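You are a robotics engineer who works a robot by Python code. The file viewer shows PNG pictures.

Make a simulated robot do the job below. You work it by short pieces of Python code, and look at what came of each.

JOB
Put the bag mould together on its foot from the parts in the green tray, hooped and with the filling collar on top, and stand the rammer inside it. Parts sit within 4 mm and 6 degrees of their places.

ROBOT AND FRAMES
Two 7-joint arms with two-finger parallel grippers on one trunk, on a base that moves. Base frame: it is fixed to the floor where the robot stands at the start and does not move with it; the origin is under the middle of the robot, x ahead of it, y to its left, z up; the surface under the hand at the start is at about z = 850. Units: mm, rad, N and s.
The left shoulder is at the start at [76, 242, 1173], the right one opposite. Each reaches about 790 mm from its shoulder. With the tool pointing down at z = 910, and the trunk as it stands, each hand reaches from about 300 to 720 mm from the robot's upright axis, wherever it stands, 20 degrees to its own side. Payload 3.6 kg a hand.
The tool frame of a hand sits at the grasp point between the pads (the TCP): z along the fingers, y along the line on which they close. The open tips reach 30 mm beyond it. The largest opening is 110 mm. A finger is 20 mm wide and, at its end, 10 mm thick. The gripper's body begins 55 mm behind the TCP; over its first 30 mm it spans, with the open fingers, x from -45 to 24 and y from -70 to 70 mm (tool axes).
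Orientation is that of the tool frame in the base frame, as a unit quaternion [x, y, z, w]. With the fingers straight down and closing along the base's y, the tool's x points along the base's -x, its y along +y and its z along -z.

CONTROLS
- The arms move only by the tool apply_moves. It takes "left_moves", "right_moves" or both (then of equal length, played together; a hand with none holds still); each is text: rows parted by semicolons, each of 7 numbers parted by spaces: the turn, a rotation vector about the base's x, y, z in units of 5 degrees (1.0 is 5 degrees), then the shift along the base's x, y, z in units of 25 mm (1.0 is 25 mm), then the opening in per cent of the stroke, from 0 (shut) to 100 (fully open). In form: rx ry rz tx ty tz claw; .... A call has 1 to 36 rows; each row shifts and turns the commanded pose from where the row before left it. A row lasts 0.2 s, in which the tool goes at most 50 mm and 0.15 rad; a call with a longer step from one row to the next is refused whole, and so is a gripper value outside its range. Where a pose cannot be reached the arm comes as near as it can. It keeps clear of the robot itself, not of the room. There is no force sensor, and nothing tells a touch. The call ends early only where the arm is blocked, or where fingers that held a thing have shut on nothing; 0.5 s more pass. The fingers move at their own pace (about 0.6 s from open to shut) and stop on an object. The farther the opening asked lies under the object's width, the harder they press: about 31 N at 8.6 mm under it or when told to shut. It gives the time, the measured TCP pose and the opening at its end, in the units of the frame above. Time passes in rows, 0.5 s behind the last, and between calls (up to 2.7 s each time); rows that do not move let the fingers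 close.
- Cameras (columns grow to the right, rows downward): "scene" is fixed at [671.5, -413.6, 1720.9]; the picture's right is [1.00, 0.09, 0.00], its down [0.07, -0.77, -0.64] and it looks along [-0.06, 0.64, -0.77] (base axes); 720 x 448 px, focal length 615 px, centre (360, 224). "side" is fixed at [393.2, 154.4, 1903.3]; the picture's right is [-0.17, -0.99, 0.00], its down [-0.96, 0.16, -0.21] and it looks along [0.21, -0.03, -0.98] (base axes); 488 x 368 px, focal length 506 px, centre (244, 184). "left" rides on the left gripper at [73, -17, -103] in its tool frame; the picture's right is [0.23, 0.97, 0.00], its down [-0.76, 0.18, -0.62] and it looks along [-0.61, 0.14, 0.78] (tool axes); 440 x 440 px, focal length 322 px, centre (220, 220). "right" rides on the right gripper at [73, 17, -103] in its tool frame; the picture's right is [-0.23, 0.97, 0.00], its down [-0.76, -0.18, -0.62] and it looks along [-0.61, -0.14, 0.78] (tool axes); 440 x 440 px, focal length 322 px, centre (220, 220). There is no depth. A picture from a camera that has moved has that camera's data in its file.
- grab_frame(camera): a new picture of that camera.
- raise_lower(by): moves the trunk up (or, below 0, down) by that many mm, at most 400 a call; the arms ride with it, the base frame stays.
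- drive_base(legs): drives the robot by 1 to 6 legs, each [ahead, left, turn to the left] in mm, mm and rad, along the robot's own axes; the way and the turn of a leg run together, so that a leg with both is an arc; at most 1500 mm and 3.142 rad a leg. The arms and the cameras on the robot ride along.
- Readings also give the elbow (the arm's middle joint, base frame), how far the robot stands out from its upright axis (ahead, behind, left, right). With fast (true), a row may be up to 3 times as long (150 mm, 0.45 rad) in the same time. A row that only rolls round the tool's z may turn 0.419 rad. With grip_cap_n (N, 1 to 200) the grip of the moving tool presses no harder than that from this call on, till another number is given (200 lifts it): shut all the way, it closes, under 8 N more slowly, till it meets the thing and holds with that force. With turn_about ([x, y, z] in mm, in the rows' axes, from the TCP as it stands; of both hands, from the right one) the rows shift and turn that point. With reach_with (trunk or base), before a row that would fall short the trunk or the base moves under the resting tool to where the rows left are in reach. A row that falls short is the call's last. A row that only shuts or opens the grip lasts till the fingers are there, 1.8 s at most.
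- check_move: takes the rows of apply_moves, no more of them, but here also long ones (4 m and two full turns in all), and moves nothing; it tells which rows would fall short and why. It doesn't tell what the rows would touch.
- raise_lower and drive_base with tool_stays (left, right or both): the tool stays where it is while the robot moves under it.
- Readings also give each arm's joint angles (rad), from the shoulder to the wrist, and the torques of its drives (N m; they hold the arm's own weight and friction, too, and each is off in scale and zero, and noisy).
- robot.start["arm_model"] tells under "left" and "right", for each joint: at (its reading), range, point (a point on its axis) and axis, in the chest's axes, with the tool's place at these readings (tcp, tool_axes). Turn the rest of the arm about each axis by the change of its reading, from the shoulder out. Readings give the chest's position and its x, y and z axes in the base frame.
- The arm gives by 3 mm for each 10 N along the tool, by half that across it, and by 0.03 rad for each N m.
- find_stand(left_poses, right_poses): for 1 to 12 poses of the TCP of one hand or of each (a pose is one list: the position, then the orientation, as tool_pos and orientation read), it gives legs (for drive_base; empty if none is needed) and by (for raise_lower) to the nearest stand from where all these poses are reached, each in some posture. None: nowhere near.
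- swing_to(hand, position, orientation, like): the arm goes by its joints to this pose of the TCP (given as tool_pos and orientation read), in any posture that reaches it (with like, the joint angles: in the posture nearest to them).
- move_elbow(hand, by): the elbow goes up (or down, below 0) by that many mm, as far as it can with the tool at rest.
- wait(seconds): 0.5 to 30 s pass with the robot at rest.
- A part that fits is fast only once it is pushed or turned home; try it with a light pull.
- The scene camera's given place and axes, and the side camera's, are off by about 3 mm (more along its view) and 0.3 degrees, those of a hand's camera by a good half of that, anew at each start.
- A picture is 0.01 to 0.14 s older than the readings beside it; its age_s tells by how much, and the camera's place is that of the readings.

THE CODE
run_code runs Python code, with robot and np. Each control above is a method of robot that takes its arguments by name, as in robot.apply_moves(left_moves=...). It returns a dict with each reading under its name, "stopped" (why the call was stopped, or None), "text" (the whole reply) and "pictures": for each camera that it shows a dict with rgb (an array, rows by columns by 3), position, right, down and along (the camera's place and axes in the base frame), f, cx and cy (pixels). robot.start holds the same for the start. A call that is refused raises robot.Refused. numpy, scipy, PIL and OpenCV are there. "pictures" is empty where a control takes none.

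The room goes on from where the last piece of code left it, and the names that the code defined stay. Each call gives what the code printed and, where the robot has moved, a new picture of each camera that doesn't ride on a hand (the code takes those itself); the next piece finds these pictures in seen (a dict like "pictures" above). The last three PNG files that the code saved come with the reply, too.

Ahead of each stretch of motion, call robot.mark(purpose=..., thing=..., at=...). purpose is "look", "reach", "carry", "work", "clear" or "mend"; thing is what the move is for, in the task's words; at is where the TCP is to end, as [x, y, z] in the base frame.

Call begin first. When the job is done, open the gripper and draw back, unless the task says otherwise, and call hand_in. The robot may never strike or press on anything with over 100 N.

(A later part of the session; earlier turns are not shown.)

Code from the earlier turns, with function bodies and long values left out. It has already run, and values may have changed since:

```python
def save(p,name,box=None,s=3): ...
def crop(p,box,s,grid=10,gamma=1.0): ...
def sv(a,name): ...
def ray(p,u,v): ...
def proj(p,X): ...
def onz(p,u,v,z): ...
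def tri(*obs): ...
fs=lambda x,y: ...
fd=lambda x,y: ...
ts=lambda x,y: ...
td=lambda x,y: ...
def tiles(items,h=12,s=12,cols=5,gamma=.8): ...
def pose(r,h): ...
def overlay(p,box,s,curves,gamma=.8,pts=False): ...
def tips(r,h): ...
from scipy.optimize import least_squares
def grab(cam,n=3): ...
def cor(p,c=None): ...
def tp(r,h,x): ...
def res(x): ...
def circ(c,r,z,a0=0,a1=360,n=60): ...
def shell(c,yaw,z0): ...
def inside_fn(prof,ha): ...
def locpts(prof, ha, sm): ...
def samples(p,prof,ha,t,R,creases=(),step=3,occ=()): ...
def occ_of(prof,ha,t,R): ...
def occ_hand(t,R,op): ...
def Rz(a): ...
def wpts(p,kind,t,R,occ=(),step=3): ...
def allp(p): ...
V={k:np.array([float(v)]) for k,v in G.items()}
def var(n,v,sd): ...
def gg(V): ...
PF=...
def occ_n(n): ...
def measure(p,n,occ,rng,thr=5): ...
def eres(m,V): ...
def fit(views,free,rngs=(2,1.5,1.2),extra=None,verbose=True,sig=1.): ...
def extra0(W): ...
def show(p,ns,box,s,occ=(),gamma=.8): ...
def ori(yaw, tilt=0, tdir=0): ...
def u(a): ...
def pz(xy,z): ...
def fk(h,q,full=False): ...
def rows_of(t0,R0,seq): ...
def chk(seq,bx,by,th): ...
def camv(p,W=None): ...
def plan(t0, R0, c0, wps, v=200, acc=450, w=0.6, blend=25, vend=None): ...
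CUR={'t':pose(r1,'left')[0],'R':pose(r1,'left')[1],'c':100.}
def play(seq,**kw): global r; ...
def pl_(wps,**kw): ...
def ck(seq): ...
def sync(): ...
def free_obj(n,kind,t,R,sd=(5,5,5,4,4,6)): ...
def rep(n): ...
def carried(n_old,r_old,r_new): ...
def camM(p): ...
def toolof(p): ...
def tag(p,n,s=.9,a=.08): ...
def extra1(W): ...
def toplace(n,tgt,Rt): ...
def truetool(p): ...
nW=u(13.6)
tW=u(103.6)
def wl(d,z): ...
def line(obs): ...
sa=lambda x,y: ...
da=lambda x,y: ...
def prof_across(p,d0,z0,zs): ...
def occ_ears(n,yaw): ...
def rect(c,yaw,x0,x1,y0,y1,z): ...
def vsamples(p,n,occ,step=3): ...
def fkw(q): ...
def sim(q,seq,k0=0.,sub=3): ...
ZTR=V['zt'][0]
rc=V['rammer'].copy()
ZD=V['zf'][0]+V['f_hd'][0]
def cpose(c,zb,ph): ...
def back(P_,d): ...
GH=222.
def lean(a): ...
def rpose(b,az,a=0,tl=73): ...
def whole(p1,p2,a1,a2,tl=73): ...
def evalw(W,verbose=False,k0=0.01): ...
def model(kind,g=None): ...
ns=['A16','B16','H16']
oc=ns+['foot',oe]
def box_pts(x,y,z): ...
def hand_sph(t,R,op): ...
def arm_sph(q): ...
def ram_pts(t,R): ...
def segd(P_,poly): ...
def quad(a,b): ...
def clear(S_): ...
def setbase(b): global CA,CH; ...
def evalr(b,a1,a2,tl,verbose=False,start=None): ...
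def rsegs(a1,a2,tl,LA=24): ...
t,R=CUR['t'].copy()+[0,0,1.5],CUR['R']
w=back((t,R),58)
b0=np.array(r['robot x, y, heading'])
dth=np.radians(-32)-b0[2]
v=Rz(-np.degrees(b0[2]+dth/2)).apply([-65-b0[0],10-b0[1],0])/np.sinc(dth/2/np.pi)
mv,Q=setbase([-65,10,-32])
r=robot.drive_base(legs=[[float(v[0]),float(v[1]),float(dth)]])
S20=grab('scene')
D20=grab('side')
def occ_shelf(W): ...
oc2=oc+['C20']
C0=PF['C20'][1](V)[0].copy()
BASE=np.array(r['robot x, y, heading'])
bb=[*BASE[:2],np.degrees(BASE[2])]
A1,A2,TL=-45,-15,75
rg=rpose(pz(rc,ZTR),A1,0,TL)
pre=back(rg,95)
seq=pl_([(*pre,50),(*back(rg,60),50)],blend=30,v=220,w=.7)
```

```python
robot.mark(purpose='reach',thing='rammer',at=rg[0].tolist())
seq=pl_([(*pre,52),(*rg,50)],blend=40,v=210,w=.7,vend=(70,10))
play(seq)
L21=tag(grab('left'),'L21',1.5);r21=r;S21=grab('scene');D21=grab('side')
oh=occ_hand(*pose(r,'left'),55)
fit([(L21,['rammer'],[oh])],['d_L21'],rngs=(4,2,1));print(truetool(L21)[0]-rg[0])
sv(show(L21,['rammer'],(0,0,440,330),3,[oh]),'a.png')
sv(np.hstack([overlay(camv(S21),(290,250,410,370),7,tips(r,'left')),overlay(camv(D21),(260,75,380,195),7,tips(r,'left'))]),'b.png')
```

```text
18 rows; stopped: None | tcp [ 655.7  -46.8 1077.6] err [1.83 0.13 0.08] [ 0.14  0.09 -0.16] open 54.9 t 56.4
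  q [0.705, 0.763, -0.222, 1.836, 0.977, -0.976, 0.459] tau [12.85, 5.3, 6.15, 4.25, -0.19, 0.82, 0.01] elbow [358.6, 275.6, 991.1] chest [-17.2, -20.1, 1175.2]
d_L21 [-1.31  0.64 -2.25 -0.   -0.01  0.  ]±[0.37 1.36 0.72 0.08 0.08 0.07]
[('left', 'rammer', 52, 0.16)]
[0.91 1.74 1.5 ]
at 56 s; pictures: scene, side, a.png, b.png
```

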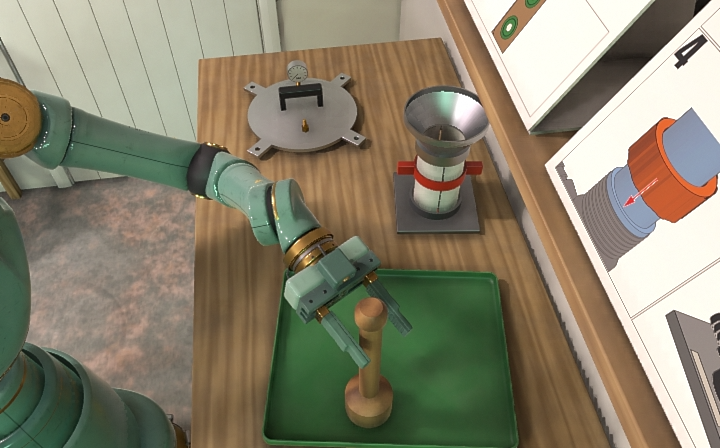

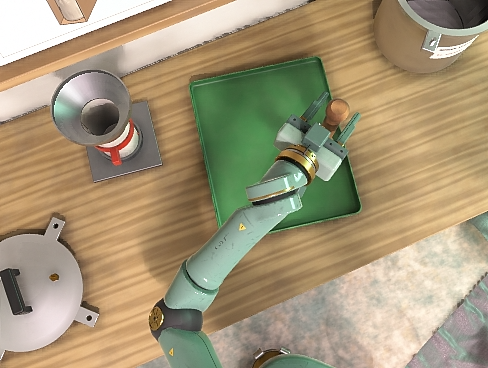

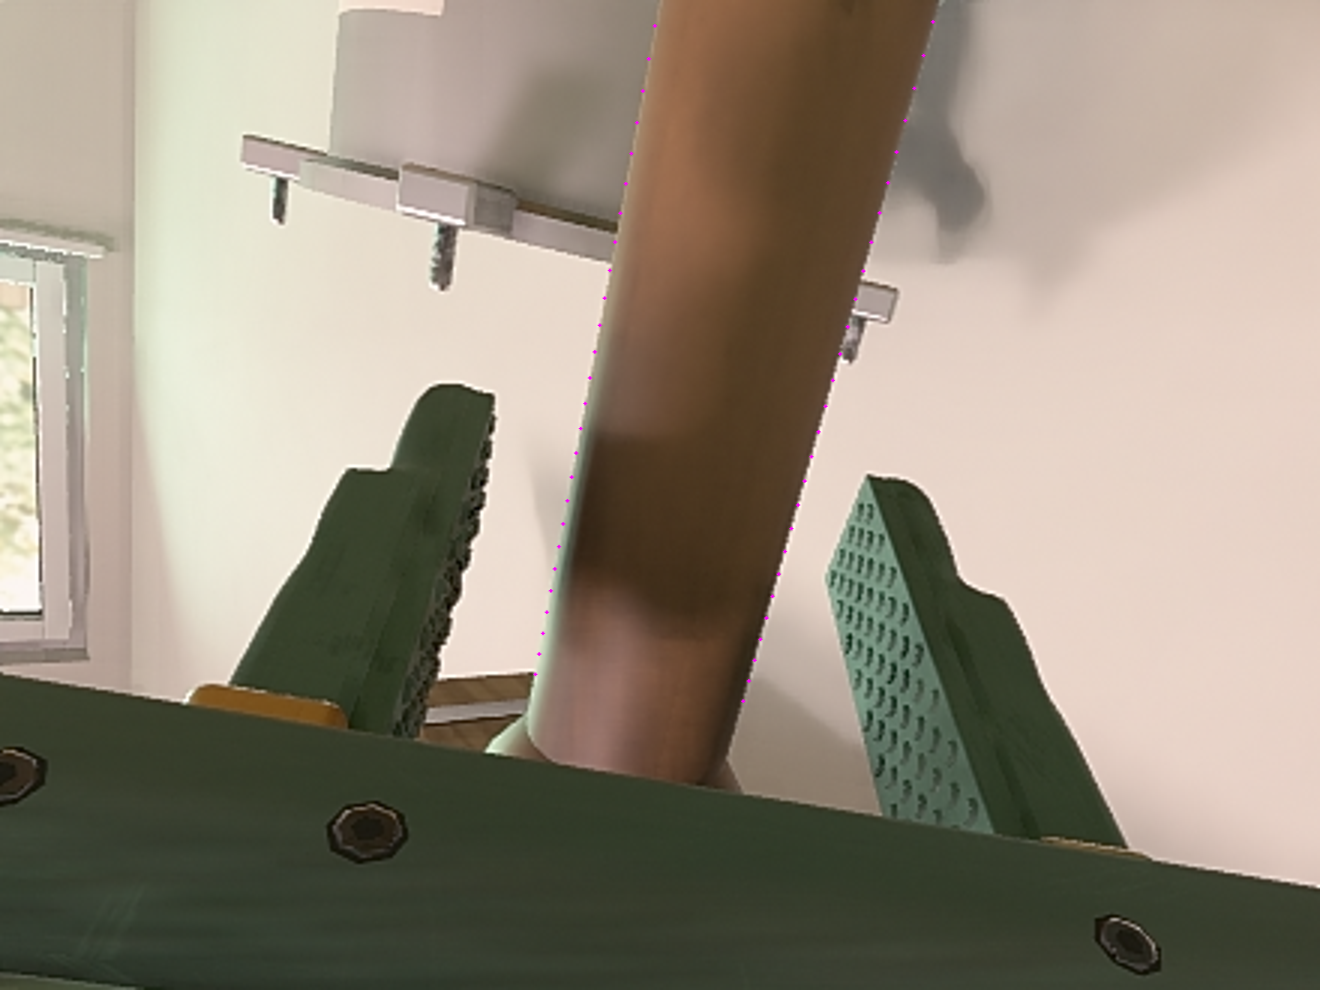

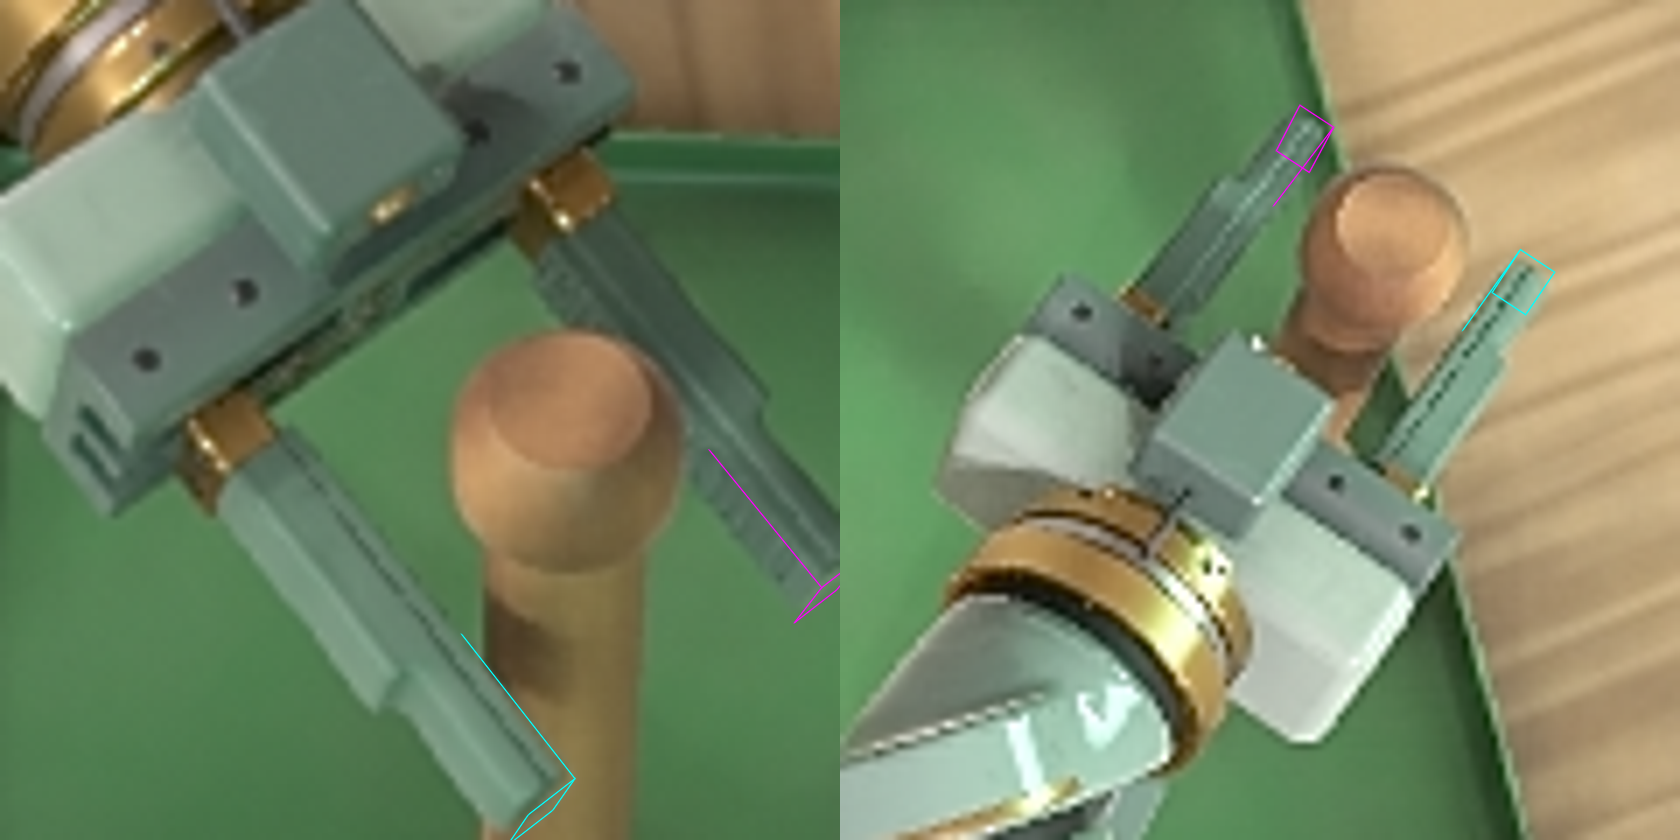

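```python
t,R=CUR['t']-pz(1.4*u(45),0),CUR['R']
robot.mark(purpose='reach',thing='rammer',at=t.tolist())
play([(t,R,38),(t,R,31),(t,R,0)])
L22=tag(grab('left'),'L22',1.5);r22=r;S22=grab('scene');D22=grab('side')
oh=occ_hand(*pose(r,'left'),28)
free_obj('R22','rammer',*PF['rammer'][1](V),sd=(3,3,.5,2,2,.1))
fit([(L22,['R22'],[oh]),(S22,['R22'],[oh]),(D22,['R22'],[oh])],['R22','d_L22'],rngs=(3,2,1));rep('R22');print(truetool(L22)[0]-CUR['t'])
sv(np.hstack([show(S22,['R22'],(320,270,420,440),6,[oh]),show(D22,['R22'],(280,50,380,220),6,[oh])]),'b.png')
def rway(n,b,az,a): return toplace(n,b,lean(a)*Rz(az))
M_=C0[:2]
W=[rway('R22',pz(rc,950),0,0),rway('R22',pz(M_+135*u(245),1107),A2-A1,24)]
seq=pl_([(*w,0) for w in W],blend=60,v=170,acc=260,w=.5)
def rcheck(n,seq):
    o=sim(r['left_joint angles'],seq,.0);t0,R0=PF[n][1](V)
    for x,y in zip(o,seq):
        Q=y[1]*CUR['R'].inv();b=y[0]+Q.apply(t0-CUR['t'])
        print(y[0],'el',np.round(x[1]),'arm',np.round(clear(np.vstack([arm_sph(x[0]),hand_sph(y[0],y[1],28)]))[:3]),'ram',np.round(b),np.round(clear(ram_pts(b,Q*R0))[1:3],1))
    ck(seq)
rcheck('R22',seq)
```

```text
3 rows; stopped: None | tcp [ 655.1  -48.7 1077.3] err [ 2.22 -0.78 -0.22] [-0.11  0.09 -0.03] open 27.1 t 57.6
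  q [0.702, 0.761, -0.22, 1.843, 0.972, -0.979, 0.468] tau [12.51, 6.1, 6.19, 4.17, -0.24, 0.61, -0.06] elbow [360.1, 277.1, 992.4] chest [-17.3, -20.1, 1175.2]
R22 [-0.19  0.63 -0.05  0.32 -0.06 -0.  ]±[0.2  0.43 0.41 0.12 0.08 0.1 ]; d_L22 [-0.63  0.11 -0.64  0.   -0.01  0.02]±[0.44 1.37 0.81 0.08 0.08 0.08]
[('left', 'R22', 35, 0.28), ('scene', 'R22', 214, 0.19), ('side', 'R22', 58, 0.47)]
R22 at [653.68 -46.3  855.47] lean(x,y) deg [-0.06 -0.32] yaw 360.0
[0.35 0.85 1.54]
[ 652.91  -47.87 1083.8 ] el [362. 277. 992.] arm [ 59. 240. 232.] ram [654. -46. 862.] [236.1 314.2]
[ 652.98  -47.77 1100.22] el [369. 275. 999.] arm [ 66. 226. 228.] ram [654. -46. 878.] [221.2 313.3]
[ 652.94  -46.8  1126.35] el [ 378.  273. 1011.] arm [ 78. 204. 221.] ram [654. -46. 904.] [198.  312.4]
[ 651.58  -38.91 1155.02] el [ 386.  276. 1027.] arm [ 94. 179. 214.] ram [652. -38. 933.] [173.2 305.4]
[ 648.59  -22.79 1178.68] el [ 388.  284. 1036.] arm [103. 160. 212.] ram [656. -22. 957.] [154.2 289. ]
[ 643.98    1.56 1197.16] el [ 383.  300. 1041.] arm [108. 147. 213.] ram [662.   2. 976.] [140.8 264.3]
[ 638.36   31.   1212.42] el [ 375.  320. 1046.] arm [113. 139. 217.] ram [666.  33. 992.] [130.6 235.8]
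[ 632.72   60.52 1227.63] el [ 365.  340. 1051.] arm [118. 132. 223.] ram [ 671.   64. 1009.] [121.9 208. ]
[ 627.09   90.04 1242.85] el [ 354.  356. 1054.] arm [121. 117. 231.] ram [ 675.   96. 1026.] [114.7 176.5]
[ 621.46  119.55 1258.07] el [ 344.  368. 1054.] arm [121. 103. 230.] ram [ 679.  128. 1044.] [106.8 142.3]
[ 615.89  148.72 1273.11] el [ 336.  375. 1051.] arm [118.  90. 233.] ram [ 683.  160. 1062.] [100.  109.8]
[ 611.14  173.63 1285.95] el [ 331.  377. 1046.] arm [113.  80. 229.] ram [ 686.  189. 1077.] [95.8 83.1]
[ 607.41  193.17 1296.02] el [ 328.  378. 1043.] arm [110.  74. 227.] ram [ 688.  211. 1090.] [93.7 65.6]
[ 604.71  207.34 1303.33] el [ 326.  379. 1041.] arm [108.  70. 226.] ram [ 689.  227. 1099.] [92.9 56.7]
[ 603.02  216.15 1307.87] el [ 325.  379. 1040.] arm [107.  68. 226.] ram [ 690.  237. 1105.] [92.6 53.4]
[ 602.36  219.64 1309.67] el [ 325.  379. 1039.] arm [106.  67. 226.] ram [ 690.  241. 1107.] [92.6 52.6]
16 every row is in reach
at 58 s; pictures: scene, side, b.png
```

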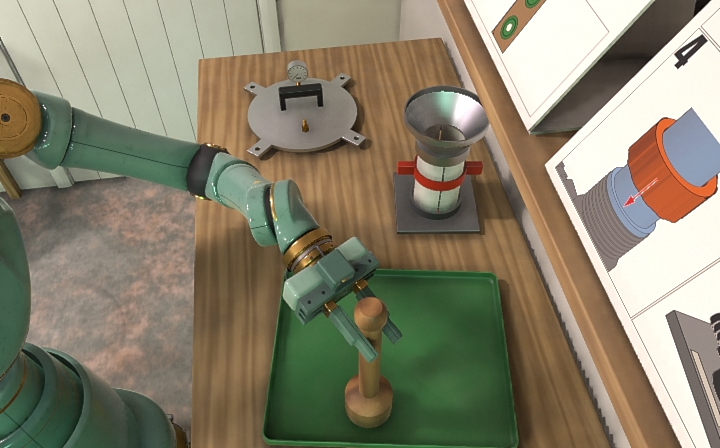

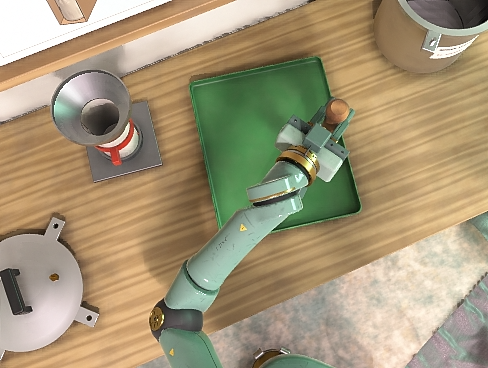

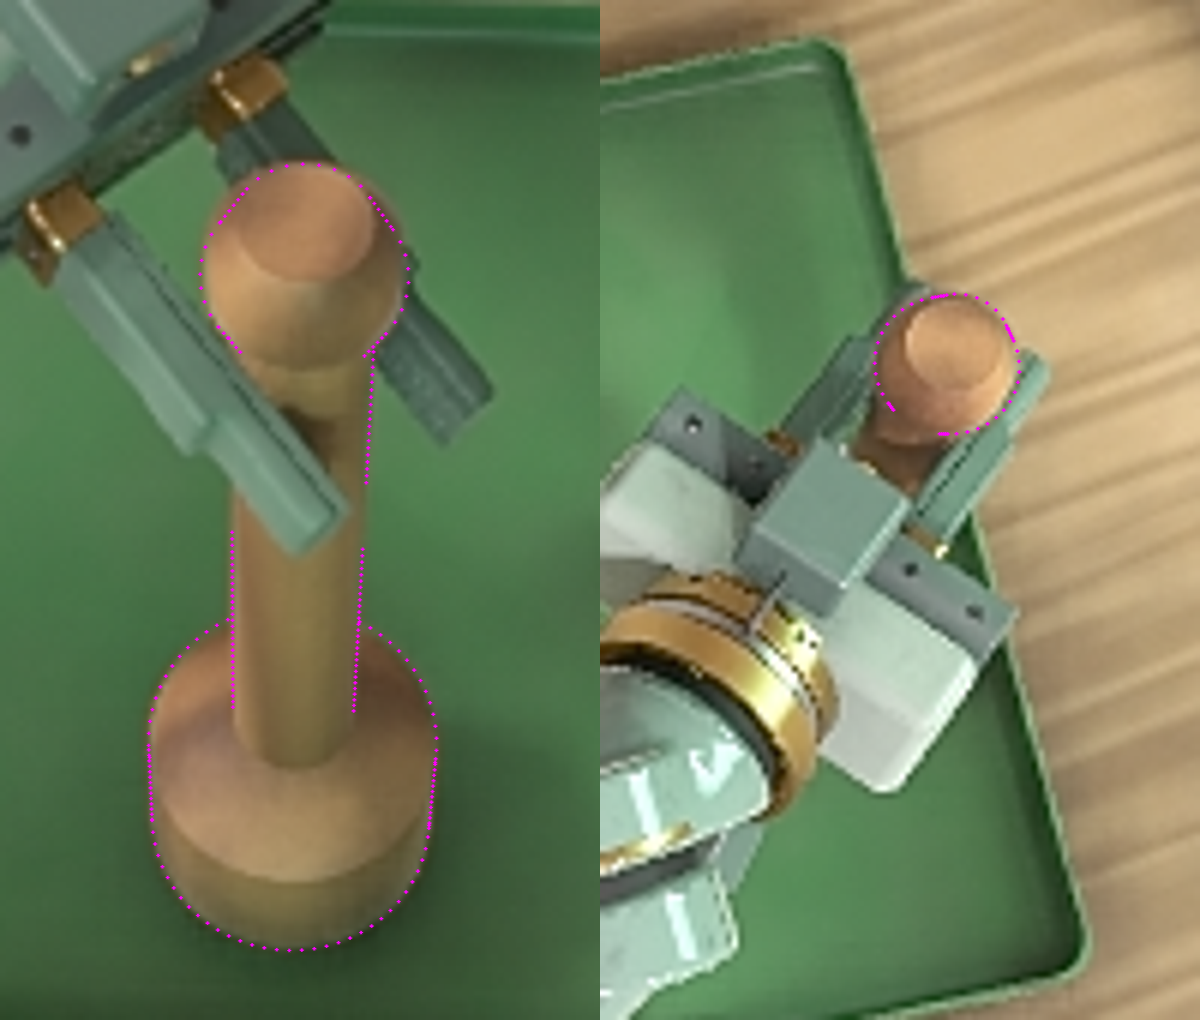

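```python
robot.mark(purpose='carry',thing='rammer',at=pz(M_,ZD+GH).tolist())
play(seq)
L23=tag(grab('left'),'L23',1.5);r23=r;S23=grab('scene');D23=grab('side')
oh=occ_hand(*pose(r,'left'),28)
free_obj('R23','rammer',pz(M_+135*u(245),1107),lean(24),sd=(10,10,4,4,4,.1))
fit([(L23,['R23'],[oh]),(S23,['R23'],[oh]),(D23,['R23'],[oh])],['R23','d_L23'],rngs=(4,3,2,1));rep('R23')
sv(np.hstack([show(S23,['R23'],(300,0,500,200),4,[oh]),show(D23,['R23'],(40,20,240,220),4,[oh])]),'b.png')
def wl2(d,z): return np.array([pz(nW*d+tW*s,z) for s in np.linspace(-300,260,30)])
sv(overlay(camv(L23),(0,0,440,330),3,[wl2(735,1352),wl2(735,1372),wl2(955,1352),wpts(camv(L23),'rammer',*PF['R23'][1](V))],pts=True),'a.png')
```

```text
16 rows; stopped: None | tcp [ 602.5  218.8 1308.6] err [ 0.14 -0.84 -1.07] [ 0.11  0.16 -0.27] open 27.1 t 61.0
  q [0.414, 1.042, 0.66, 2.19, 1.03, -1.321, 0.6] tau [7.48, 12.02, 5.07, 1.56, -0.69, 1.02, 0.01] elbow [322.7, 377.5, 1041.5] chest [-16.2, -19.0, 1175.4]
R23 [ 0.93 -1.72 -1.73 -0.31 -0.21 -0.  ]±[0.3  0.61 0.61 0.16 0.09 0.1 ]; d_L23 [ 0.14  0.74 -1.68  0.   -0.    0.01]±[0.47 1.37 0.82 0.08 0.08 0.08]
[('left', 'R23', 36, 0.24), ('scene', 'R23', 199, 0.32), ('side', 'R23', 60, 0.28)]
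R23 at [ 691.35  239.75 1105.27] lean(x,y) deg [-22.84  -5.2 ] yaw 358.9
at 61 s; pictures: scene, side, b.png, a.png
```

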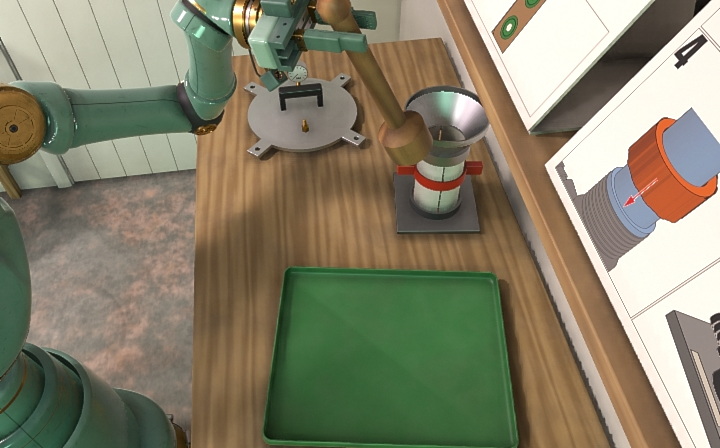

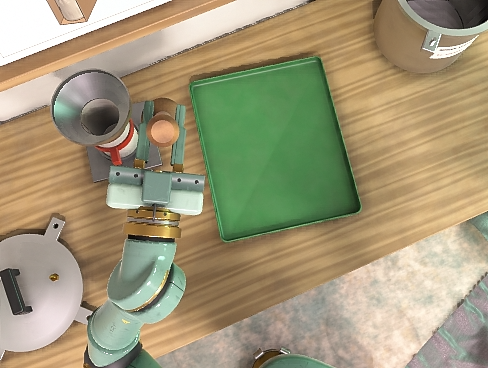

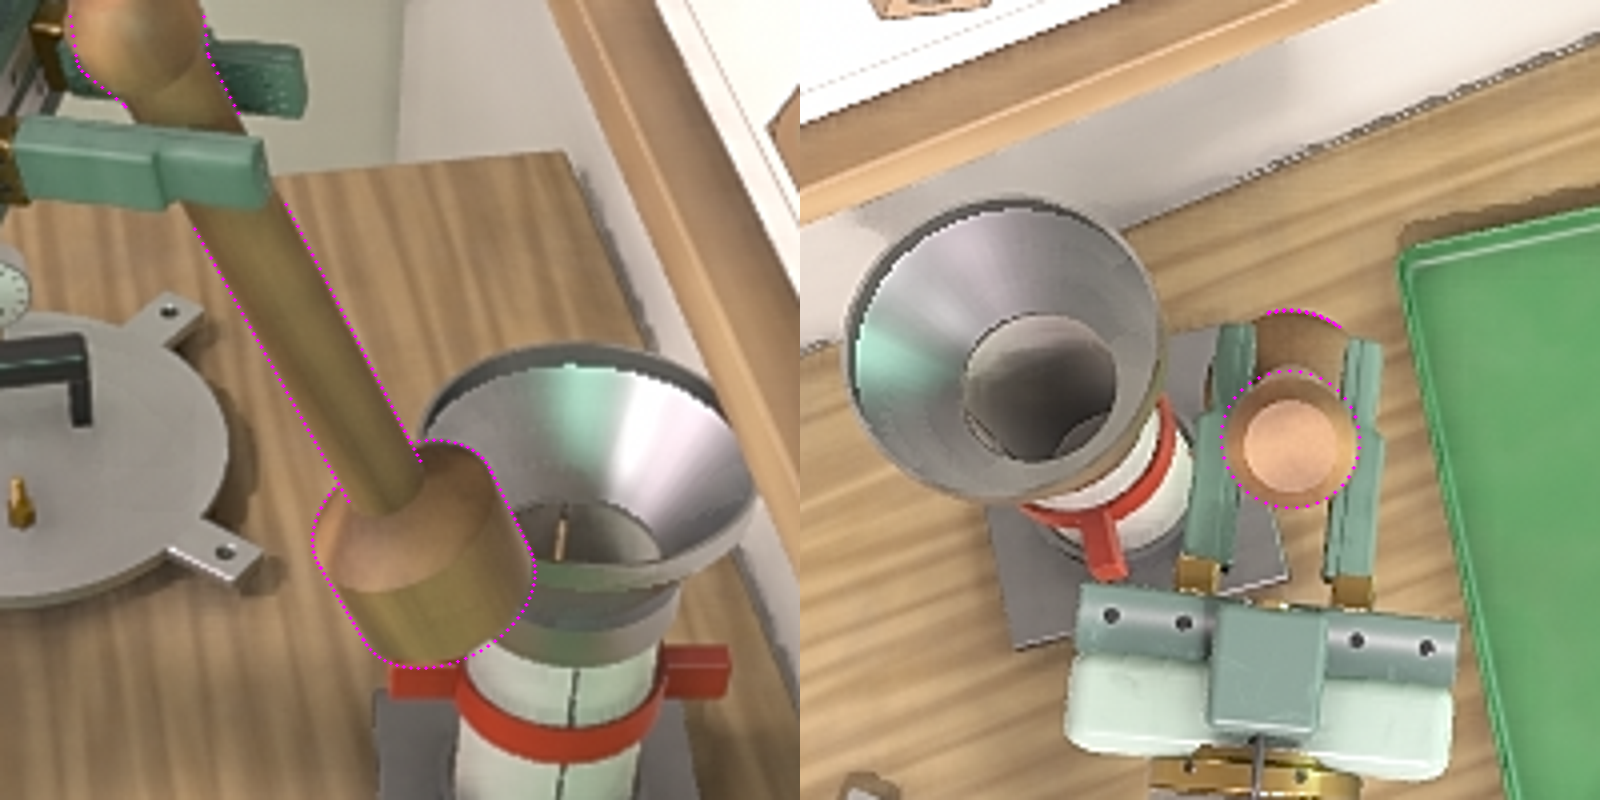

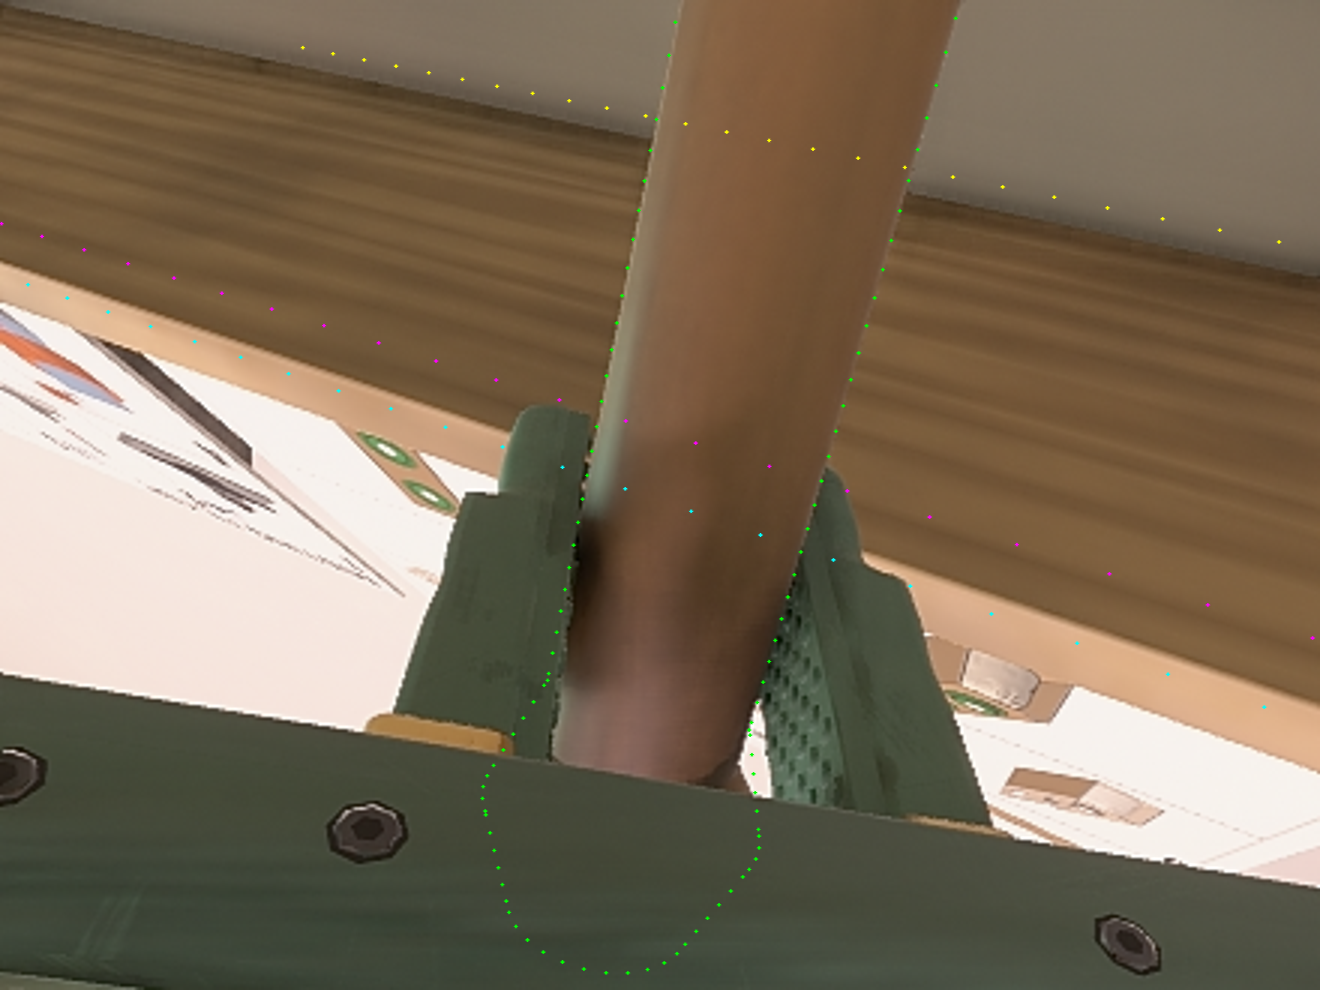

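```python
def line2(obs):
    def f(x):
        e=[]
        for p,uv in obs:
            o,d=ray(camv(p),*uv);a=np.array([x[0]-o[:2]@nW,x[1]-o[2]]);b=np.array([d[:2]@nW,d[2]]);b/=np.linalg.norm(b);e.append(a[0]*b[1]-a[1]*b[0])
        return e
    s=least_squares(f,[735,1350]);return s.x,s.fun
SH,er=line2([sa(110,0),sa(692,1340),da(0,366),da(945,0),(L23,(0,262/3)),(L23,(865/3,553/3)),(L23,(1319/3,708/3))]);print(SH,er)
_cl=clear
def clear(S_):
    c=_cl(S_);X=S_[:,:3];c[1]=(quad(SH[0]-X[:,:2]@nW,SH[1]-X[:,2])-S_[:,3]).min();return c
W=[rway('R23',pz(M_+16*u(215),1103),0,24),rway('R23',pz(M_,1056),0,19),rway('R23',pz(M_,1030),0,0)]
seq=pl_([(*w,0) for w in W],blend=[22,20],v=95,acc=200,w=.3)
rcheck('R23',seq)
```

```text
[ 730.27 1363.49] [-0.03  0.36 -0.14 -0.18 -0.28 -0.09  0.4 ]
[ 604.04  224.01 1309.59] el [ 323.  380. 1039.] arm [106.  66. 223.] ram [ 693.  244. 1105.] [87.  48.6]
[ 608.45  235.5  1309.38] el [ 322.  380. 1037.] arm [104.  61. 216.] ram [ 697.  256. 1105.] [80.2 41.5]
[ 614.99  252.48 1309.08] el [ 319.  381. 1035.] arm [102.  53. 206.] ram [ 704.  273. 1105.] [70.2 32.9]
[ 621.66  269.84 1308.76] el [ 317.  382. 1034.] arm [101.  46. 196.] ram [ 710.  290. 1104.] [60.2 26.4]
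[ 628.33  287.2  1308.45] el [ 316.  383. 1034.] arm [101.  41. 188.] ram [ 717.  308. 1104.] [50.3 21.2]
[ 635.    304.55 1308.13] el [ 315.  385. 1035.] arm [102.  38. 180.] ram [ 723.  325. 1104.] [40.8 18.2]
[ 641.92  321.19 1307.03] el [ 315.  386. 1036.] arm [103.  39. 173.] ram [ 730.  342. 1102.] [32.4 19.8]
[ 650.45  333.14 1300.72] el [ 315.  386. 1036.] arm [103.  45. 163.] ram [ 737.  354. 1095.] [29.3 23.7]
[ 660.77  339.85 1288.61] el [ 314.  386. 1036.] arm [103.  56. 152.] ram [ 741.  359. 1080.] [27.6 26.4]
[ 671.89  344.5  1275.4 ] el [ 315.  386. 1035.] arm [102.  61. 139.] ram [ 745.  362. 1065.] [37.2 22.6]
[ 683.67  348.39 1267.23] el [ 317.  388. 1042.] arm [109.  60. 131.] ram [ 748.  364. 1053.] [45.2 18.9]
[ 696.11  351.54 1263.97] el [ 320.  394. 1057.] arm [118.  52. 128.] ram [ 748.  364. 1047.] [48.5 15.9]
[ 708.66  354.58 1261.5 ] el [ 323.  399. 1074.] arm [125.  49. 126.] ram [ 748.  364. 1041.] [51.1 13.8]
[ 721.21  357.61 1259.04] el [ 326.  404. 1093.] arm [136.  46. 124.] ram [ 748.  364. 1037.] [54.  12.1]
[ 732.48  360.34 1256.83] el [ 327.  409. 1113.] arm [150.  41. 123.] ram [ 748.  364. 1034.] [56.6 10.9]
[ 740.65  362.32 1255.23] el [ 327.  413. 1131.] arm [163.  40. 123.] ram [ 748.  364. 1032.] [58.7 10.4]
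[ 745.73  363.55 1254.23] el [ 326.  416. 1144.] arm [174.  39. 123.] ram [ 748.  364. 1030.] [60.  10.1]
[ 747.73  364.03 1253.84] el [ 325.  417. 1150.] arm [179.  39. 123.] ram [ 747.  364. 1030.] [60.5 10. ]
18 every row is in reach
at 61 s; pictures: scene, side
```

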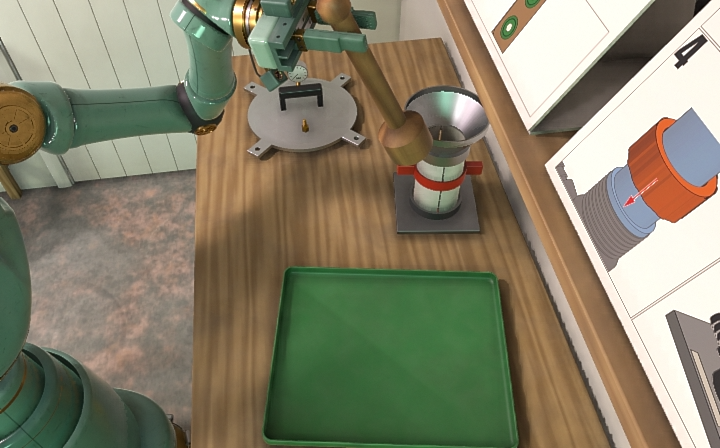

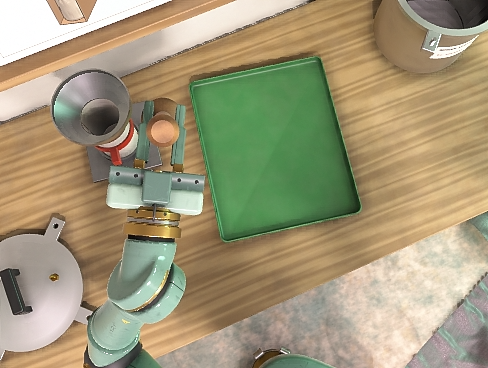

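```python
robot.mark(purpose='carry',thing='rammer',at=pz(M_,ZD+GH).tolist())
play(seq)
L24=tag(grab('left'),'L24',1.5);r24=r;S24=grab('scene');D24=grab('side')
oh=occ_hand(*pose(r,'left'),28)
free_obj('R24','rammer',pz(M_,1030),Rz(0),sd=(5,5,2,1,1,.1))
def occ_sh(p):
    o=camv(p)['position'];k=(SH[0]-2-o[:2]@nW)/(o[2]-SH[1])
    return lambda W:(W[...,:2]@nW-o[:2]@nW)>k*(o[2]-W[...,2])
fit([(L24,['R24'],[oh]),(S24,['R24'],[oh,'C20',occ_sh(S24)]),(D24,['R24'],[oh,'C20',occ_sh(D24)])],['R24','d_L24'],rngs=(3,2,1));rep('R24');print(M_)
sv(np.hstack([show(S24,['R24','C20'],(385,20,505,170),7,[oh,'C20','R24',occ_sh(S24)]),show(D24,['R24','C20'],(30,40,150,190),7,[oh,'C20','R24',occ_sh(D24)])]),'b.png')
```

```text
18 rows; stopped: None | tcp [ 748.3  364.8 1253.4] err [ 0.57  0.77 -0.44] [ 0.18 -0.19  0.2 ] open 27.1 t 64.9
  q [0.559, 1.419, 0.304, 1.264, 1.6, -1.028, 0.131] tau [7.85, 15.82, 7.85, 3.59, 0.05, 1.18, 0.03] elbow [327.4, 416.4, 1148.3] chest [-17.9, -19.1, 1175.9]
R24 [ 2.12  1.61 -0.17  0.25 -0.23  0.  ]±[0.33 0.47 0.71 0.23 0.19 0.1 ]; d_L24 [-0.18  0.2  -0.59  0.    0.   -0.  ]±[0.81 1.38 0.8  0.08 0.08 0.08]
[('left', 'R24', 35, 0.1), ('scene', 'R24', 128, 0.2), ('side', 'R24', 49, 0.28)]
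R24 at [ 749.59  365.43 1029.83] lean(x,y) deg [-0.23 -0.25] yaw 360.0
[747.47 363.82]
at 65 s; pictures: scene, side, b.png
```

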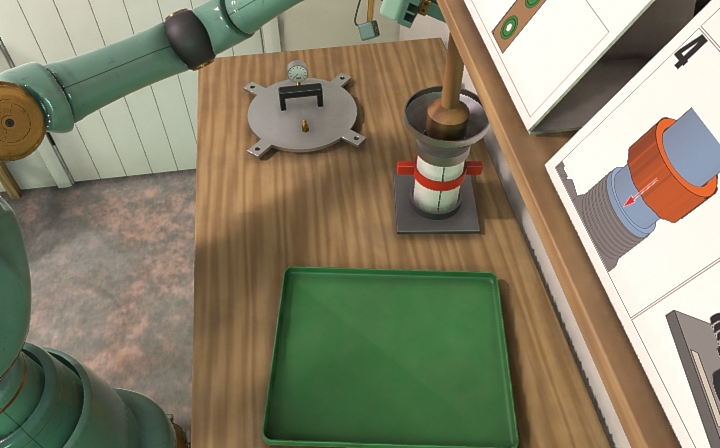

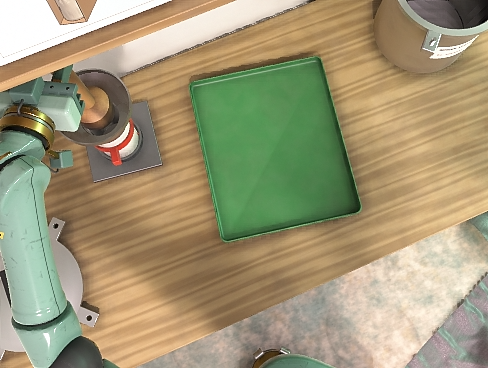

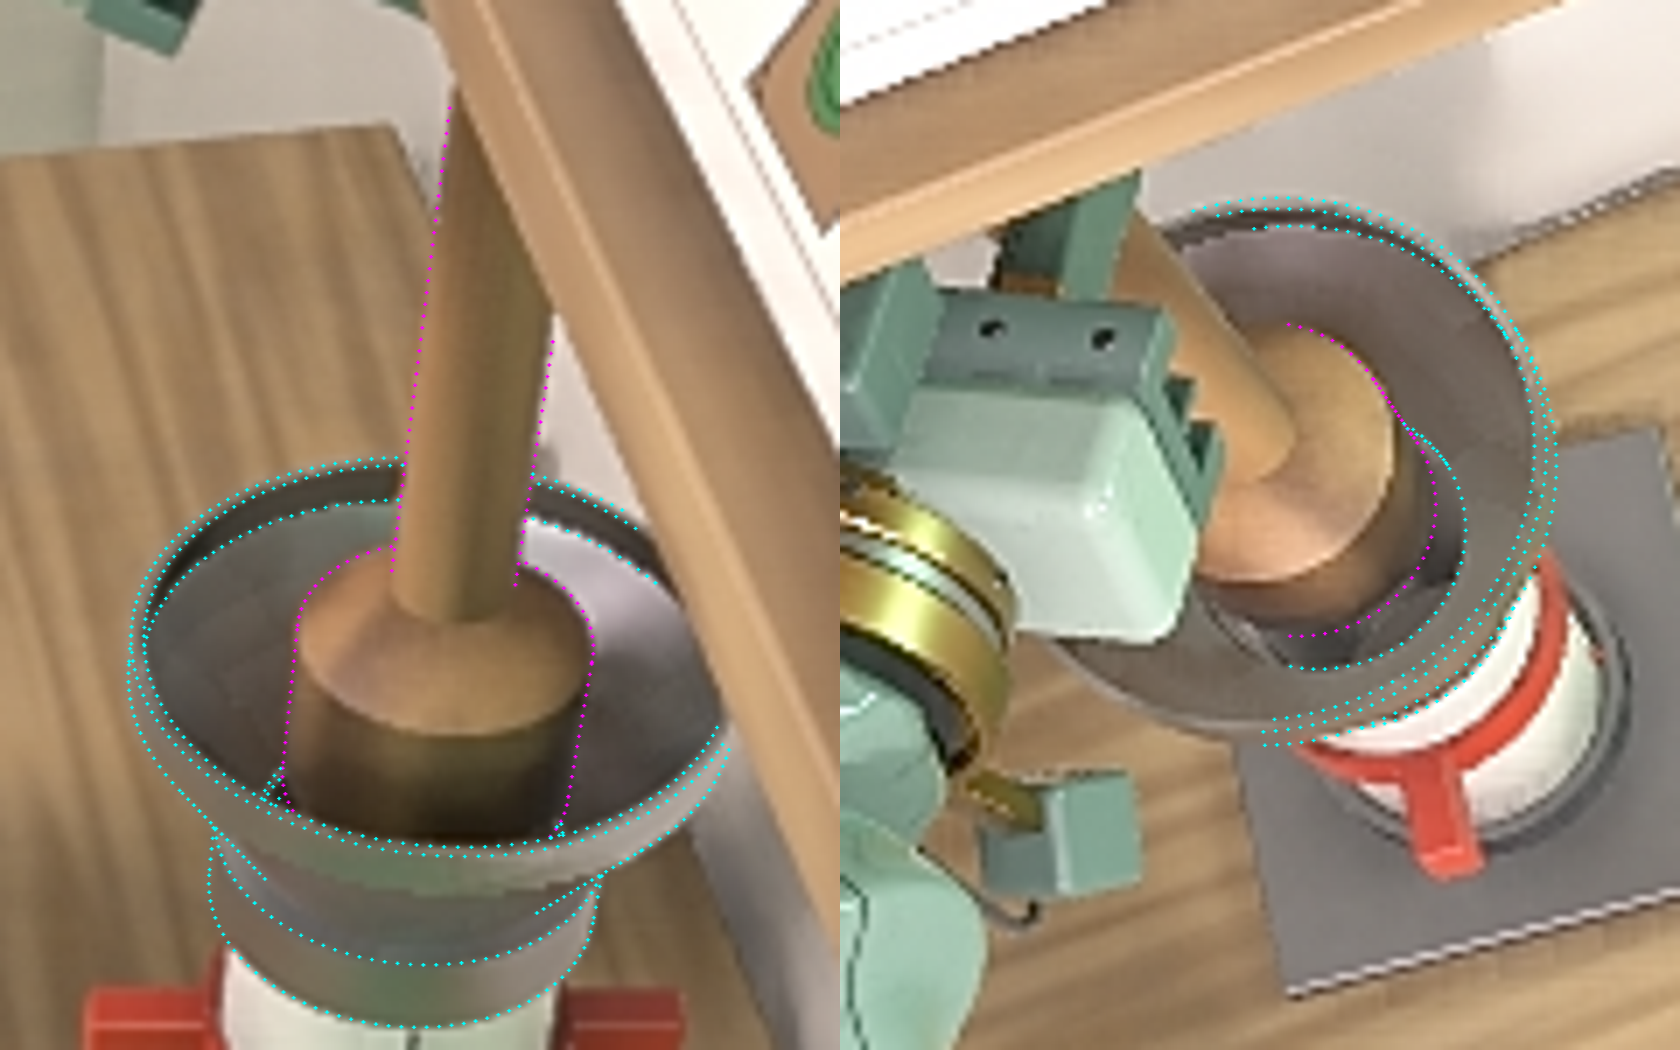

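```python
w1=toplace('R24',np.array([747.5,363.6,1025]),Rz(0));w2=toplace('R24',np.array([747.7,362.9,ZD-2]),Rz(0))
zs=[1027,1023,1018,1012,1005,995,982,967,951,935,920,906,894,885,878.5,874.5,872]
seq=[(w1[0]+(w2[0]-w1[0])*(1025-z)/(1025-ZD+2),w1[1],0) for z in zs]
rcheck('R24',seq)
robot.mark(purpose='carry',thing='rammer',at=w2[0].tolist())
play(seq)
L25=tag(grab('left'),'L25',1.5);r25=r;S25=grab('scene');D25=grab('side')
oh=occ_hand(*pose(r,'left'),28)
free_obj('R25','rammer',pz(M_,ZD),Rz(0),sd=(2,2,5,1,1,.1))
fit([(L25,['R25','C20'],[oh,'C20','R25']),(S25,['R25'],[oh,'C20',occ_sh(S25)]),(D25,['R25'],[oh,'C20',occ_sh(D25)])],['R25','d_L25'],rngs=(3,2,1));rep('R25')
sv(np.hstack([show(S25,['R25','C20'],(385,50,505,200),7,[oh,'C20','R25',occ_sh(S25)]),show(D25,['R25','C20'],(30,40,150,190),7,[oh,'C20','R25',occ_sh(D25)])]),'b.png')
sv(show(L25,['R25','C20'],(0,0,440,330),2,[oh,'C20','R25']),'a.png')
```

```text
[ 746.53  363.19 1251.02] el [ 326.  416. 1145.] arm [174.  41. 122.] ram [ 747.  364. 1027.] [63.5  8.2]
[ 746.54  363.17 1247.02] el [ 327.  415. 1140.] arm [170.  45. 118.] ram [ 748.  364. 1023.] [67.5  5.9]
[ 746.54  363.15 1242.02] el [ 327.  413. 1134.] arm [165.  50. 114.] ram [ 748.  364. 1018.] [72.5  3.1]
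[ 746.55  363.12 1236.02] el [ 328.  412. 1127.] arm [160.  56. 109.] ram [ 748.  364. 1012.] [78.5  2.2]
[ 746.56  363.09 1229.02] el [ 328.  410. 1120.] arm [155.  63. 102.] ram [ 748.  364. 1005.] [85.5  2.2]
[ 746.57  363.05 1219.02] el [ 328.  408. 1110.] arm [147.  73.  94.] ram [748. 363. 995.] [95.5  2.2]
[ 746.59  362.99 1206.02] el [ 327.  405. 1099.] arm [140.  83.  83.] ram [748. 363. 982.] [108.5   2.2]
[ 746.61  362.92 1191.02] el [ 325.  402. 1086.] arm [132.  96.  72.] ram [748. 363. 967.] [123.5   2. ]
[ 746.63  362.84 1175.02] el [ 323.  399. 1074.] arm [125. 111.  61.] ram [748. 363. 951.] [139.5   2. ]
[ 746.65  362.77 1159.02] el [ 321.  396. 1062.] arm [120. 125.  51.] ram [748. 363. 935.] [155.5   2. ]
[ 746.67  362.7  1144.02] el [ 318.  393. 1052.] arm [116. 139.  45.] ram [748. 363. 920.] [170.5   2. ]
[ 746.69  362.64 1130.02] el [ 315.  390. 1043.] arm [107. 152.  41.] ram [748. 363. 906.] [184.5   1.9]
[ 746.71  362.58 1118.02] el [ 313.  387. 1036.] arm [100. 164.  38.] ram [748. 363. 894.] [196.5   1.9]
[ 746.72  362.54 1109.02] el [ 311.  385. 1031.] arm [ 96. 173.  29.] ram [748. 363. 885.] [205.5   1.9]
[ 746.73  362.51 1102.52] el [ 310.  384. 1027.] arm [ 93. 179.  22.] ram [748. 363. 878.] [212.    1.9]
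[ 746.73  362.49 1098.52] el [ 309.  383. 1025.] arm [ 91. 182.  18.] ram [748. 363. 874.] [216.    1.9]
[ 746.73  362.48 1096.02] el [ 309.  383. 1024.] arm [ 90. 184.  16.] ram [748. 363. 872.] [218.5   1.9]
17 every row is in reach
17 rows; stopped: None | tcp [ 744.1  362.9 1098. ] err [-2.63  0.42  1.98] [ 0.23 -0.07  0.16] open 27.1 t 68.5
  q [0.288, 1.004, 0.646, 1.379, 1.381, -0.967, -0.082] tau [6.33, 14.22, 4.23, 4.25, 0.4, 0.4, 0.2] elbow [308.5, 383.8, 1024.4] chest [-18.1, -18.7, 1175.5]
R25 [-0.84  1.68  0.34  0.46 -0.2   0.  ]±[0.45 0.65 0.65 0.16 0.13 0.1 ]; d_L25 [-1.03 -0.92 -0.42 -0.01 -0.   -0.02]±[0.35 0.16 0.51 0.08 0.08 0.08]
[('left', 'C20', 45, 0.23), ('scene', 'R25', 150, 0.31), ('side', 'R25', 94, 0.4)]
R25 at [746.63 365.5  874.37] lean(x,y) deg [-0.2  -0.46] yaw 360.0
at 69 s; pictures: scene, side, b.png, a.png
```

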